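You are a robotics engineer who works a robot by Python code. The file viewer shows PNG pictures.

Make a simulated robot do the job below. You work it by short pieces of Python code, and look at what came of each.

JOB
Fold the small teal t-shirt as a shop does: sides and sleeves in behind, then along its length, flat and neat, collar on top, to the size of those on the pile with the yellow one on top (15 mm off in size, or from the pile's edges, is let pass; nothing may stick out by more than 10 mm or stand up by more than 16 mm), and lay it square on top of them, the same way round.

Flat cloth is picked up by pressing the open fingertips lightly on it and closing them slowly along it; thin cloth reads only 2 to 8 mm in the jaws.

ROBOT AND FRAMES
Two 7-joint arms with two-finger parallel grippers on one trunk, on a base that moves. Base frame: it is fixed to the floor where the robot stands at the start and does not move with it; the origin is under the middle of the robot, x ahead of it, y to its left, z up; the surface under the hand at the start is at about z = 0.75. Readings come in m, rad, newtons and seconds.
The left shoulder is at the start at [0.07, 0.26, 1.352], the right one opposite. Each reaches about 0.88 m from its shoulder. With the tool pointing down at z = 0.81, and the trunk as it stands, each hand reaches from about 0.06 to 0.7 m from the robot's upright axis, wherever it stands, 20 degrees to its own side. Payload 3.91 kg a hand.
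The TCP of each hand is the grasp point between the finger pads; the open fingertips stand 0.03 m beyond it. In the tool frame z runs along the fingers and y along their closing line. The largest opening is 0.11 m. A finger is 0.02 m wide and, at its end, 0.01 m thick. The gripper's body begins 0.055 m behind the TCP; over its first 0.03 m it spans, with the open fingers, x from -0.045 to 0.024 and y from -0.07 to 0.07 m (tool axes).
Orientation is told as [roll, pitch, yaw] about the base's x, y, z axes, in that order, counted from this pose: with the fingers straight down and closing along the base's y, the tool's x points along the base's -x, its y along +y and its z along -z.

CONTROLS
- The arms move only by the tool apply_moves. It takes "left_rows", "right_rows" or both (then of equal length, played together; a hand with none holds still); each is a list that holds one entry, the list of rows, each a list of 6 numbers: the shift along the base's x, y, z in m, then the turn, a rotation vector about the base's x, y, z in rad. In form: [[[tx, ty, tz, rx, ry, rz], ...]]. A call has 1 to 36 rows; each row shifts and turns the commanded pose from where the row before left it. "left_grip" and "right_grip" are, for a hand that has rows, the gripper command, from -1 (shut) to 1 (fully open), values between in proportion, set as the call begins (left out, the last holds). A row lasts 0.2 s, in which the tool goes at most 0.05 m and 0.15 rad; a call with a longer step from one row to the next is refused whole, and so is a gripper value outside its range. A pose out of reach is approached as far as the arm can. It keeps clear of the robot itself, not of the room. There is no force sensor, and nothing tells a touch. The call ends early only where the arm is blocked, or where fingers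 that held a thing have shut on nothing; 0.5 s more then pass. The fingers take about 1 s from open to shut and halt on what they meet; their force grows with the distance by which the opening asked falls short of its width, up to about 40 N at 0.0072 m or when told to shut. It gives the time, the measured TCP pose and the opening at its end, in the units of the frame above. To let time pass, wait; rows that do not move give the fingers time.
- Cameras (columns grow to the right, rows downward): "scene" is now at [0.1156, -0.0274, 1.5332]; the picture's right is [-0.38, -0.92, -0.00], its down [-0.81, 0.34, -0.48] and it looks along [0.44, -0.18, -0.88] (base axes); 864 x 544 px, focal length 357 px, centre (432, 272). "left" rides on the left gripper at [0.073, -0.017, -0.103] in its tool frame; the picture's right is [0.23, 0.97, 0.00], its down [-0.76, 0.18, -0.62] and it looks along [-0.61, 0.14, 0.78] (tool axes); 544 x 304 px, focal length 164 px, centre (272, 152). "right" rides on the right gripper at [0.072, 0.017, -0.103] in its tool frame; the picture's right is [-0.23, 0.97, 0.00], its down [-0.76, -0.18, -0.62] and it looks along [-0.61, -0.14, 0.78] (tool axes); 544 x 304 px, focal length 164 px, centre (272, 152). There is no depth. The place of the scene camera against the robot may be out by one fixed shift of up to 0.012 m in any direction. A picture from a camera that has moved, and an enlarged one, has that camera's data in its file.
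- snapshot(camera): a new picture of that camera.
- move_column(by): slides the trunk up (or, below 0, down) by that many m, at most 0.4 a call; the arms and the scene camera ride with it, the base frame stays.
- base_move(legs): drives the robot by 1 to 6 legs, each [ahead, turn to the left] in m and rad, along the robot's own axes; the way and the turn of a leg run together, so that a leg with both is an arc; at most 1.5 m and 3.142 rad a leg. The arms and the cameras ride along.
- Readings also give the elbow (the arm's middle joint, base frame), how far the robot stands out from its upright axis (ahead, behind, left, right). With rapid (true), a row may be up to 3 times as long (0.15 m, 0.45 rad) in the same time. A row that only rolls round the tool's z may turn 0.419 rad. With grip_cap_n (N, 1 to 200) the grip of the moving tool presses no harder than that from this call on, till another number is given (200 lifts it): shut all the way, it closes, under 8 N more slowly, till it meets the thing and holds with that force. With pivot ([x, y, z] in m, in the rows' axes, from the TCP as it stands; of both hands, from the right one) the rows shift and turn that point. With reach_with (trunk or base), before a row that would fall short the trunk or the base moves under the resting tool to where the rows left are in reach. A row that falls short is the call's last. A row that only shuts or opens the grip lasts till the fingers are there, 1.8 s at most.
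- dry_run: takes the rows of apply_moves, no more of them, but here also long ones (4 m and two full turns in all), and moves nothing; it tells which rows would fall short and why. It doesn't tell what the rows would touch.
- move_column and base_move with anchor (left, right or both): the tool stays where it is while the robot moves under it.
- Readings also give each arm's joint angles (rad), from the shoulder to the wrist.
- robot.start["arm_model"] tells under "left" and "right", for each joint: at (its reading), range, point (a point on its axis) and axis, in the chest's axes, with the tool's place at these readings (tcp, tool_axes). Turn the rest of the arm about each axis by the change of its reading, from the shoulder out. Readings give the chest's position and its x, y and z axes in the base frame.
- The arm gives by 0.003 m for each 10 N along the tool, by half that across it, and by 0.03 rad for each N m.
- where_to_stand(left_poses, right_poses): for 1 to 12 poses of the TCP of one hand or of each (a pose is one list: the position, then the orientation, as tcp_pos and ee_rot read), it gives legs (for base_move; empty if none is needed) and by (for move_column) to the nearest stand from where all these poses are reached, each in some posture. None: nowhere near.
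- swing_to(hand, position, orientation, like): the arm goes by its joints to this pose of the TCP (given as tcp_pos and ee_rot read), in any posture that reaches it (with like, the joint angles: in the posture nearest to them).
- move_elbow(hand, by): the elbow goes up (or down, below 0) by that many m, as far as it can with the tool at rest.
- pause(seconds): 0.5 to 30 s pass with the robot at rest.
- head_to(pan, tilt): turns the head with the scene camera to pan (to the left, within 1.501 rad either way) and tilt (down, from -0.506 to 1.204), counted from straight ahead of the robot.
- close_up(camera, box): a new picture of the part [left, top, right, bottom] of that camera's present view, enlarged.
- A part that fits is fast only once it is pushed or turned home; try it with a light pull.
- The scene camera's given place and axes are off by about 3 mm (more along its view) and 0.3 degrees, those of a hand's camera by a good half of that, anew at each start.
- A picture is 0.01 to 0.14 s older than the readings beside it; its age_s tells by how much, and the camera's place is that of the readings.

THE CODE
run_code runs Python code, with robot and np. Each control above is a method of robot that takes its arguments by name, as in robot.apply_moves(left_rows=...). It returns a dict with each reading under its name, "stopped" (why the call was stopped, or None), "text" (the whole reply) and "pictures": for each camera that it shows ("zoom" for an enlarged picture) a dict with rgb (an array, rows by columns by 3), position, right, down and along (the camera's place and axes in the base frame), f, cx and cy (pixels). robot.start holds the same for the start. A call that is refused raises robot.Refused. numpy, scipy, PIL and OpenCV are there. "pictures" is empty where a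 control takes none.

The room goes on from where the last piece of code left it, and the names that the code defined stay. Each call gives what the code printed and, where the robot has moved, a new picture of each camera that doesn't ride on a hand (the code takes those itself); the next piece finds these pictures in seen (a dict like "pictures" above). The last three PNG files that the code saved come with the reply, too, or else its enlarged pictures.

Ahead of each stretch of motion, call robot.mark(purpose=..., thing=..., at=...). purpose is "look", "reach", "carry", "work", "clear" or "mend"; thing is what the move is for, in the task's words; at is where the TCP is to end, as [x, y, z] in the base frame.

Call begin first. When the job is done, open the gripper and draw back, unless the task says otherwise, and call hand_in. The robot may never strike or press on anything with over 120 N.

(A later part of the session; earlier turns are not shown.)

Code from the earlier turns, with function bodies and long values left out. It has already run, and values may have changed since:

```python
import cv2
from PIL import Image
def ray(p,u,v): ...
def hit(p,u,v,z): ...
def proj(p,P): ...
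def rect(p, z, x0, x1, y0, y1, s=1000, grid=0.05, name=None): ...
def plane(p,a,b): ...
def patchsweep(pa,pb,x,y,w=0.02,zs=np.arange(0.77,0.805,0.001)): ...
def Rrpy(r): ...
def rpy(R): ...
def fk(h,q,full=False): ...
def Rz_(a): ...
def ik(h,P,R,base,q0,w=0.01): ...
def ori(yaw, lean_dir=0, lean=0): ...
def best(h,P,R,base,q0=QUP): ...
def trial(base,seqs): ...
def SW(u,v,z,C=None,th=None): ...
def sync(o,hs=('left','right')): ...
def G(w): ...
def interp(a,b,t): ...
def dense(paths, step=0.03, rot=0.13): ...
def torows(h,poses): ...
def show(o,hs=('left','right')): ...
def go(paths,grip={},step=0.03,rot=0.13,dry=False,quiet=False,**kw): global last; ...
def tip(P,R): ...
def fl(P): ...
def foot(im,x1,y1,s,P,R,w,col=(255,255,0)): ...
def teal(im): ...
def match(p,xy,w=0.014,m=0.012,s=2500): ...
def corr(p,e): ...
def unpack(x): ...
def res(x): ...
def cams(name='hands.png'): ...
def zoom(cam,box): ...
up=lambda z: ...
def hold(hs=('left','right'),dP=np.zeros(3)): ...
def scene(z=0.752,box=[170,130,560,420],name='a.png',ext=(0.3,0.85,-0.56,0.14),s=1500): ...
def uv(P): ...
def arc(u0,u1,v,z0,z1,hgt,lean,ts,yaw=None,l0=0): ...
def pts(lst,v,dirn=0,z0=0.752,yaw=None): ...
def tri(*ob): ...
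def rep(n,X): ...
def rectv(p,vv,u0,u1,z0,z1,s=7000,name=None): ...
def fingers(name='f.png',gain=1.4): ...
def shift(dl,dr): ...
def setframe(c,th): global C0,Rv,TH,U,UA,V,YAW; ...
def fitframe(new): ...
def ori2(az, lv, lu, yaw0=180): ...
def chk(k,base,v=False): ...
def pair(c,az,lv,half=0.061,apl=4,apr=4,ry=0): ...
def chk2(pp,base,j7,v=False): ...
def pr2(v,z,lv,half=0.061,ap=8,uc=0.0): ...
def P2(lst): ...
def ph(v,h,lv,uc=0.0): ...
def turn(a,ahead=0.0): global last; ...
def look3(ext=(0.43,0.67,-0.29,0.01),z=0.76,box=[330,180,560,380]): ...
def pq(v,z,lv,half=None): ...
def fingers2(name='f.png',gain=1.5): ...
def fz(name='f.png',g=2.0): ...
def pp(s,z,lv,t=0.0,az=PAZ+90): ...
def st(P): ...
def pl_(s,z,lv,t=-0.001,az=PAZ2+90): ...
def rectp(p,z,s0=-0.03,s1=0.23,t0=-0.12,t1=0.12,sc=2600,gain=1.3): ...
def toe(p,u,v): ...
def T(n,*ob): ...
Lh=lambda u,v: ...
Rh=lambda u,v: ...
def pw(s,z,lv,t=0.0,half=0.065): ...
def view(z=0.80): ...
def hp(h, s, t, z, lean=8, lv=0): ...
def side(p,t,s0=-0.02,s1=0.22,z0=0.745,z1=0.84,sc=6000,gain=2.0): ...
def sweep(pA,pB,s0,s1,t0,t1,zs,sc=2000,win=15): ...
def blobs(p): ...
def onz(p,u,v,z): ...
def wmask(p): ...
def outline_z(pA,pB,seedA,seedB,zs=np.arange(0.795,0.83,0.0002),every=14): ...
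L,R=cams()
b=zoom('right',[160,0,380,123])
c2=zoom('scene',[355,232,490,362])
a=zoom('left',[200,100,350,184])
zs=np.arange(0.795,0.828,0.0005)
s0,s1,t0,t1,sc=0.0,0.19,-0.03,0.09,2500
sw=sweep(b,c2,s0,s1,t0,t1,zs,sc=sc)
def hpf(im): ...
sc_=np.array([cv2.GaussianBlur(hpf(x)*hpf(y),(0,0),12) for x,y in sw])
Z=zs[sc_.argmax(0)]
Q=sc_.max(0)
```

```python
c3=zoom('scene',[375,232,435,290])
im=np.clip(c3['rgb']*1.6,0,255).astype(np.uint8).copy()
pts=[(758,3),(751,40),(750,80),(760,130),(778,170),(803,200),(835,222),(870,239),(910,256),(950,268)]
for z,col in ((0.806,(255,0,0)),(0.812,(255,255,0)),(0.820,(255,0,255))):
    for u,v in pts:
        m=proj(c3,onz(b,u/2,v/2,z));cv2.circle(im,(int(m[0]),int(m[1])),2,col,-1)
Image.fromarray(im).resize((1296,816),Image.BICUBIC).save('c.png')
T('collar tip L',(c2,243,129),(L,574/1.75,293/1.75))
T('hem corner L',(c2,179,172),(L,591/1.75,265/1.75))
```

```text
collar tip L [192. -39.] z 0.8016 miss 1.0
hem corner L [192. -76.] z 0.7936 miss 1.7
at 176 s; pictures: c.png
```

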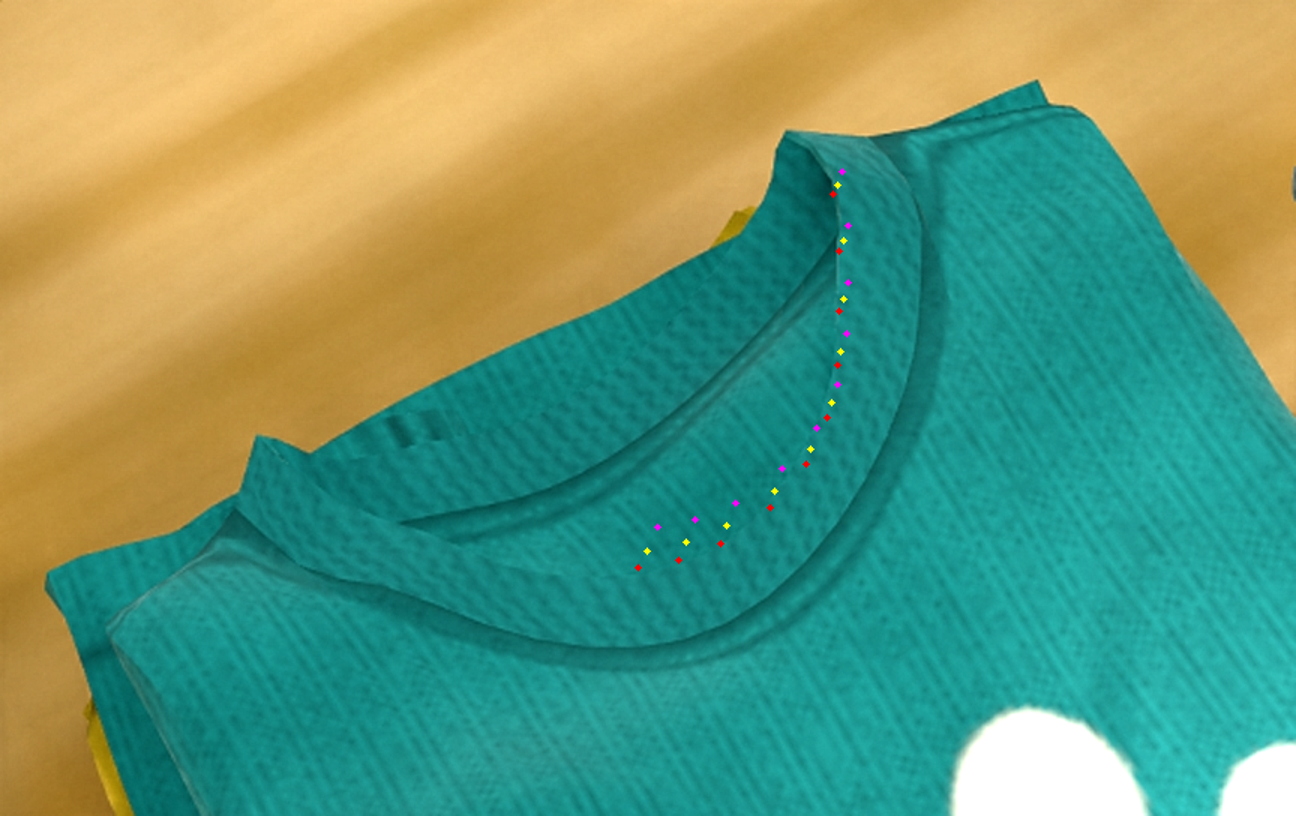

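```python
pa={'left':[hp('left',0.03,-0.21,0.96,15)],'right':[hp('right',0.05,0.15,0.975,8)]}
r=go(pa,dry=True,step=0.035)
if 'every row is in reach' in r['text']:
    robot.mark(purpose="clear",thing="small teal t-shirt",at=[float(x) for x in pa['left'][0][0]])
    go(pa,grip={'left':0.11,'right':0.11},step=0.03)
    c=view(0.803)
```

```text
4 rows; left hand would fall short: row 4 (row 4: joint 4 at its end (1 is at the shoulder); short by 0.02 m and 0.0 rad; the last pose is in reach with the trunk moved by 0.05 m; with reach_with the robot looks for a place from which the rows are in reach)
at 176 s; pictures: scene
```

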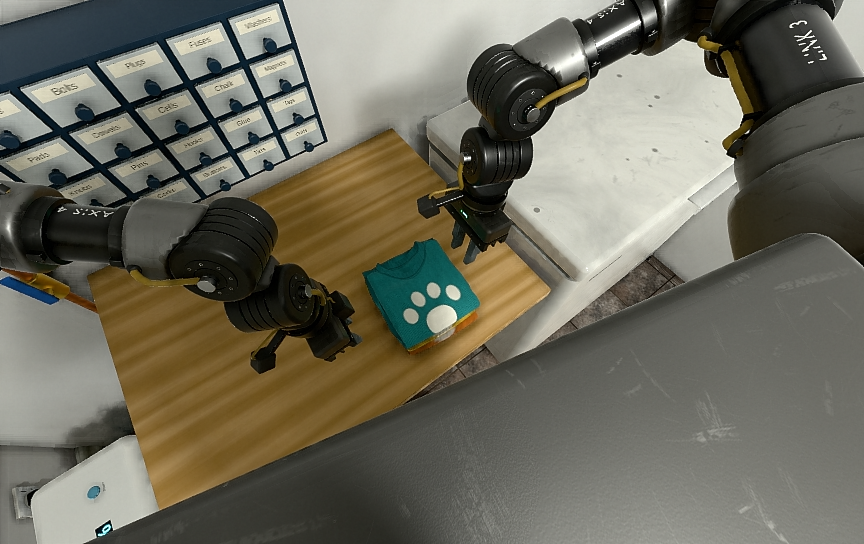

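```python
pa={'left':[hp('left',0.075,-0.21,0.95,12)],'right':[hp('right',0.075,0.15,0.97,8)]}
r=go(pa,dry=True,step=0.03)
if 'every row is in reach' in r['text']:
    robot.mark(purpose="clear",thing="small teal t-shirt",at=[float(x) for x in pa['left'][0][0]])
    go(pa,grip={'left':0.11,'right':0.11},step=0.03)
    c=view(0.803)
```

```text
5 rows; every row is in reach
t 177.5 stopped None
left [ 0.5208 -0.2158  0.9802] err mm [-0.6  0.1  0.9] rot err [-0.004 -0.001  0.002] gap 0.11 q [1.742, 0.318, -1.834, 2.435, -1.145, -0.187, 2.248]
right [ 0.4671 -0.5821  0.9994] err mm [-0.9  0.3 -0.3] rot err [ 0.005 -0.003 -0.002] gap 0.1095 q [1.93, 0.827, -2.042, 2.264, -1.127, 0.106, -1.916]
at 177 s; pictures: scene, c.png, a.png
```

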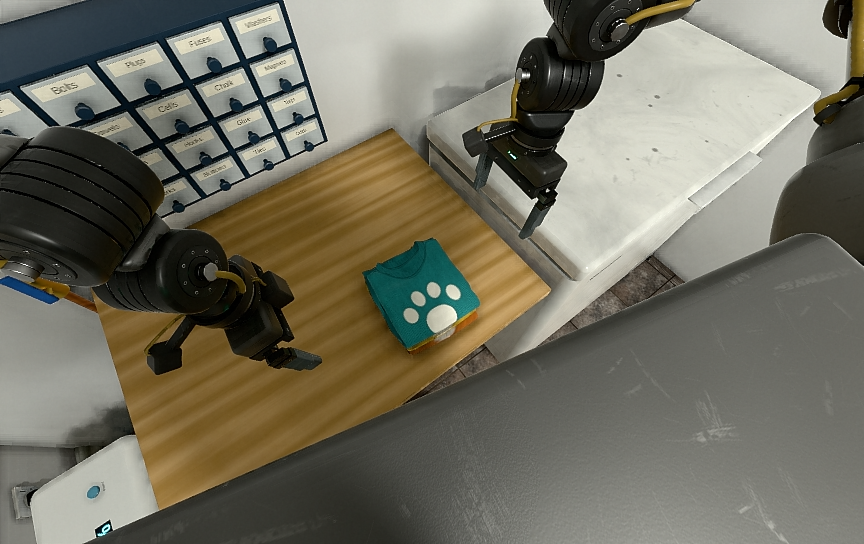

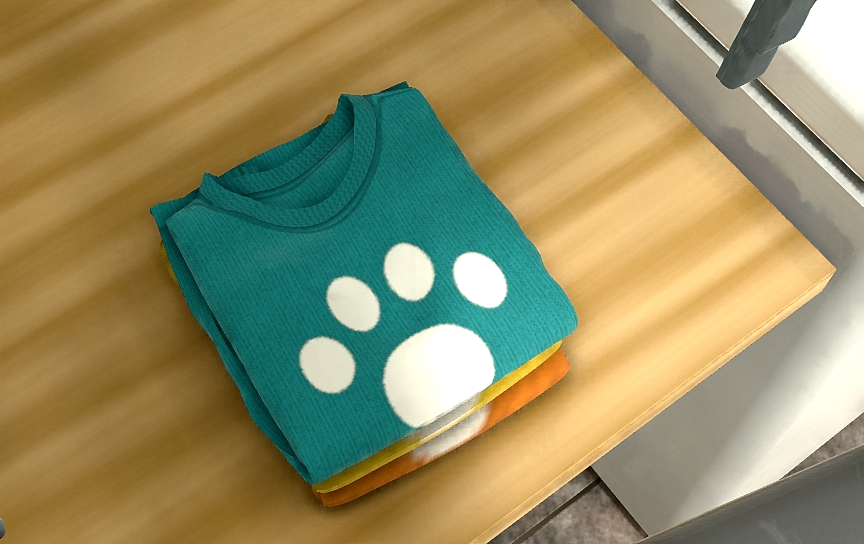

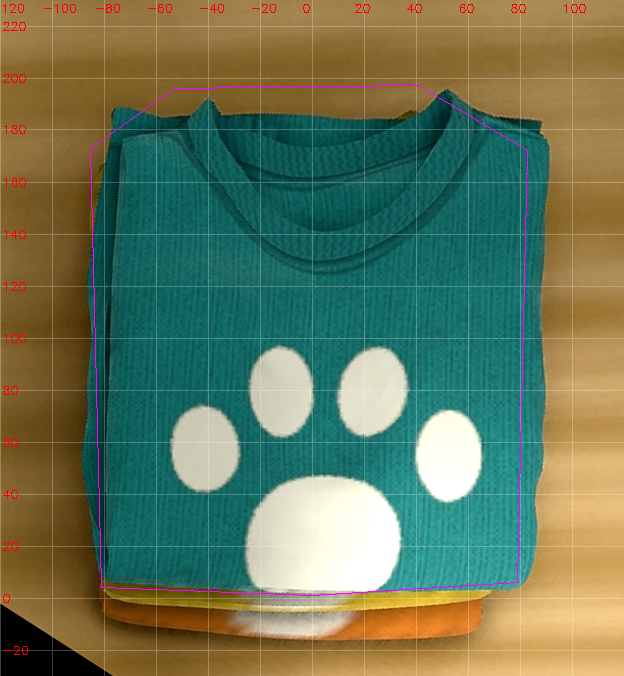

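```python
b0=blobs(c);robot.pause(seconds=3);c=view(0.803);print(b0);print(blobs(c))
b=zoom('right',[170,0,370,112]);bl=blobs(b);print(bl)
Image.fromarray(np.clip(b['rgb']*1.3,0,255).astype(np.uint8)).resize((1088,608),Image.BICUBIC).save('r.png')
```

```text
[(52447, array([747.6, 327.7])), (2011, array([719.9,  16.8])), (11428, array([826.3,  77.7])), (2280, array([409.1, 271.8])), (2279, array([480., 280.])), (2231, array([353.5, 303.9])), (8874, array([437.5, 376.5])), (2460, array([327.4, 364.9])), (1111, array([454.2, 435. ]))]
[(52080, array([747.7, 327.8])), (1967, array([719.8,  16.8])), (11462, array([826.2,  77.6])), (2290, array([409.4, 272.5])), (2292, array([480.4, 280.8])), (2235, array([353.8, 304.5])), (8871, array([437.8, 377.2])), (2455, array([327.8, 365.6])), (1111, array([454.2, 436. ]))]
[(2878, array([122.7,  28.8])), (1069, array([228.6,   9.3])), (3193, array([197. ,  70.4])), (848, array([ 52. , 173.8])), (3400, array([ 27.8, 224.4])), (1612, array([ 90.6, 215.2])), (3355, array([118.6, 269.6])), (4597, array([ 49.5, 279.4]))]
at 180 s; pictures: scene, c.png, a.png, r.png
```

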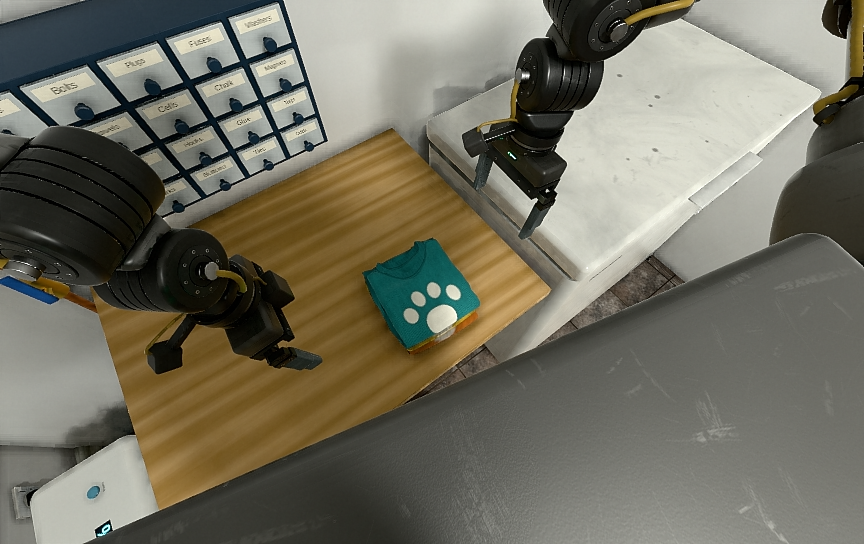

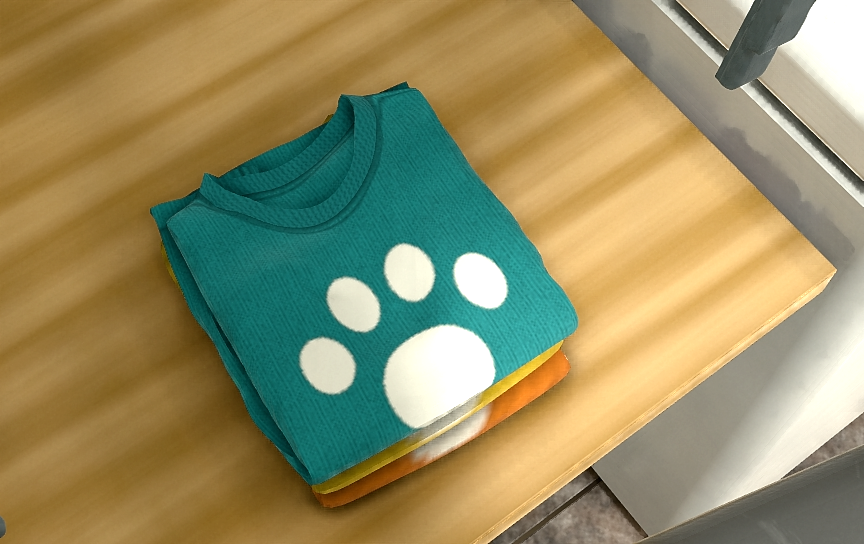

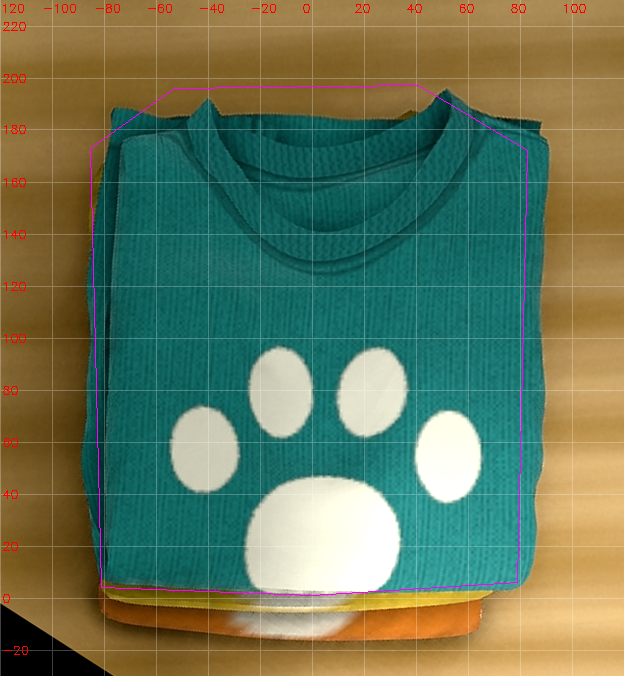

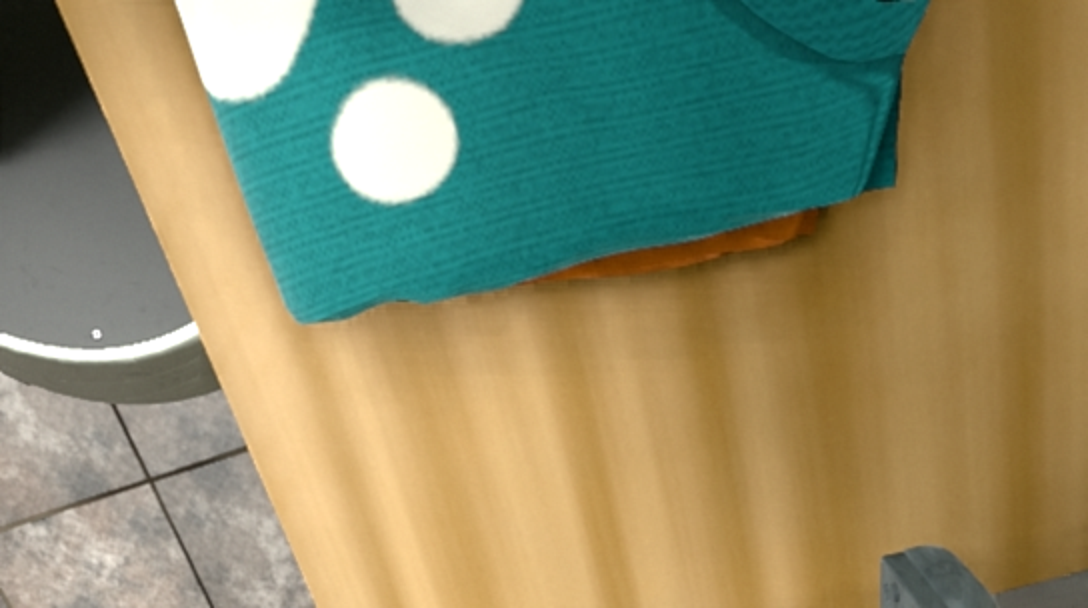

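Request:
hand_in()

```text
Handed in.
```

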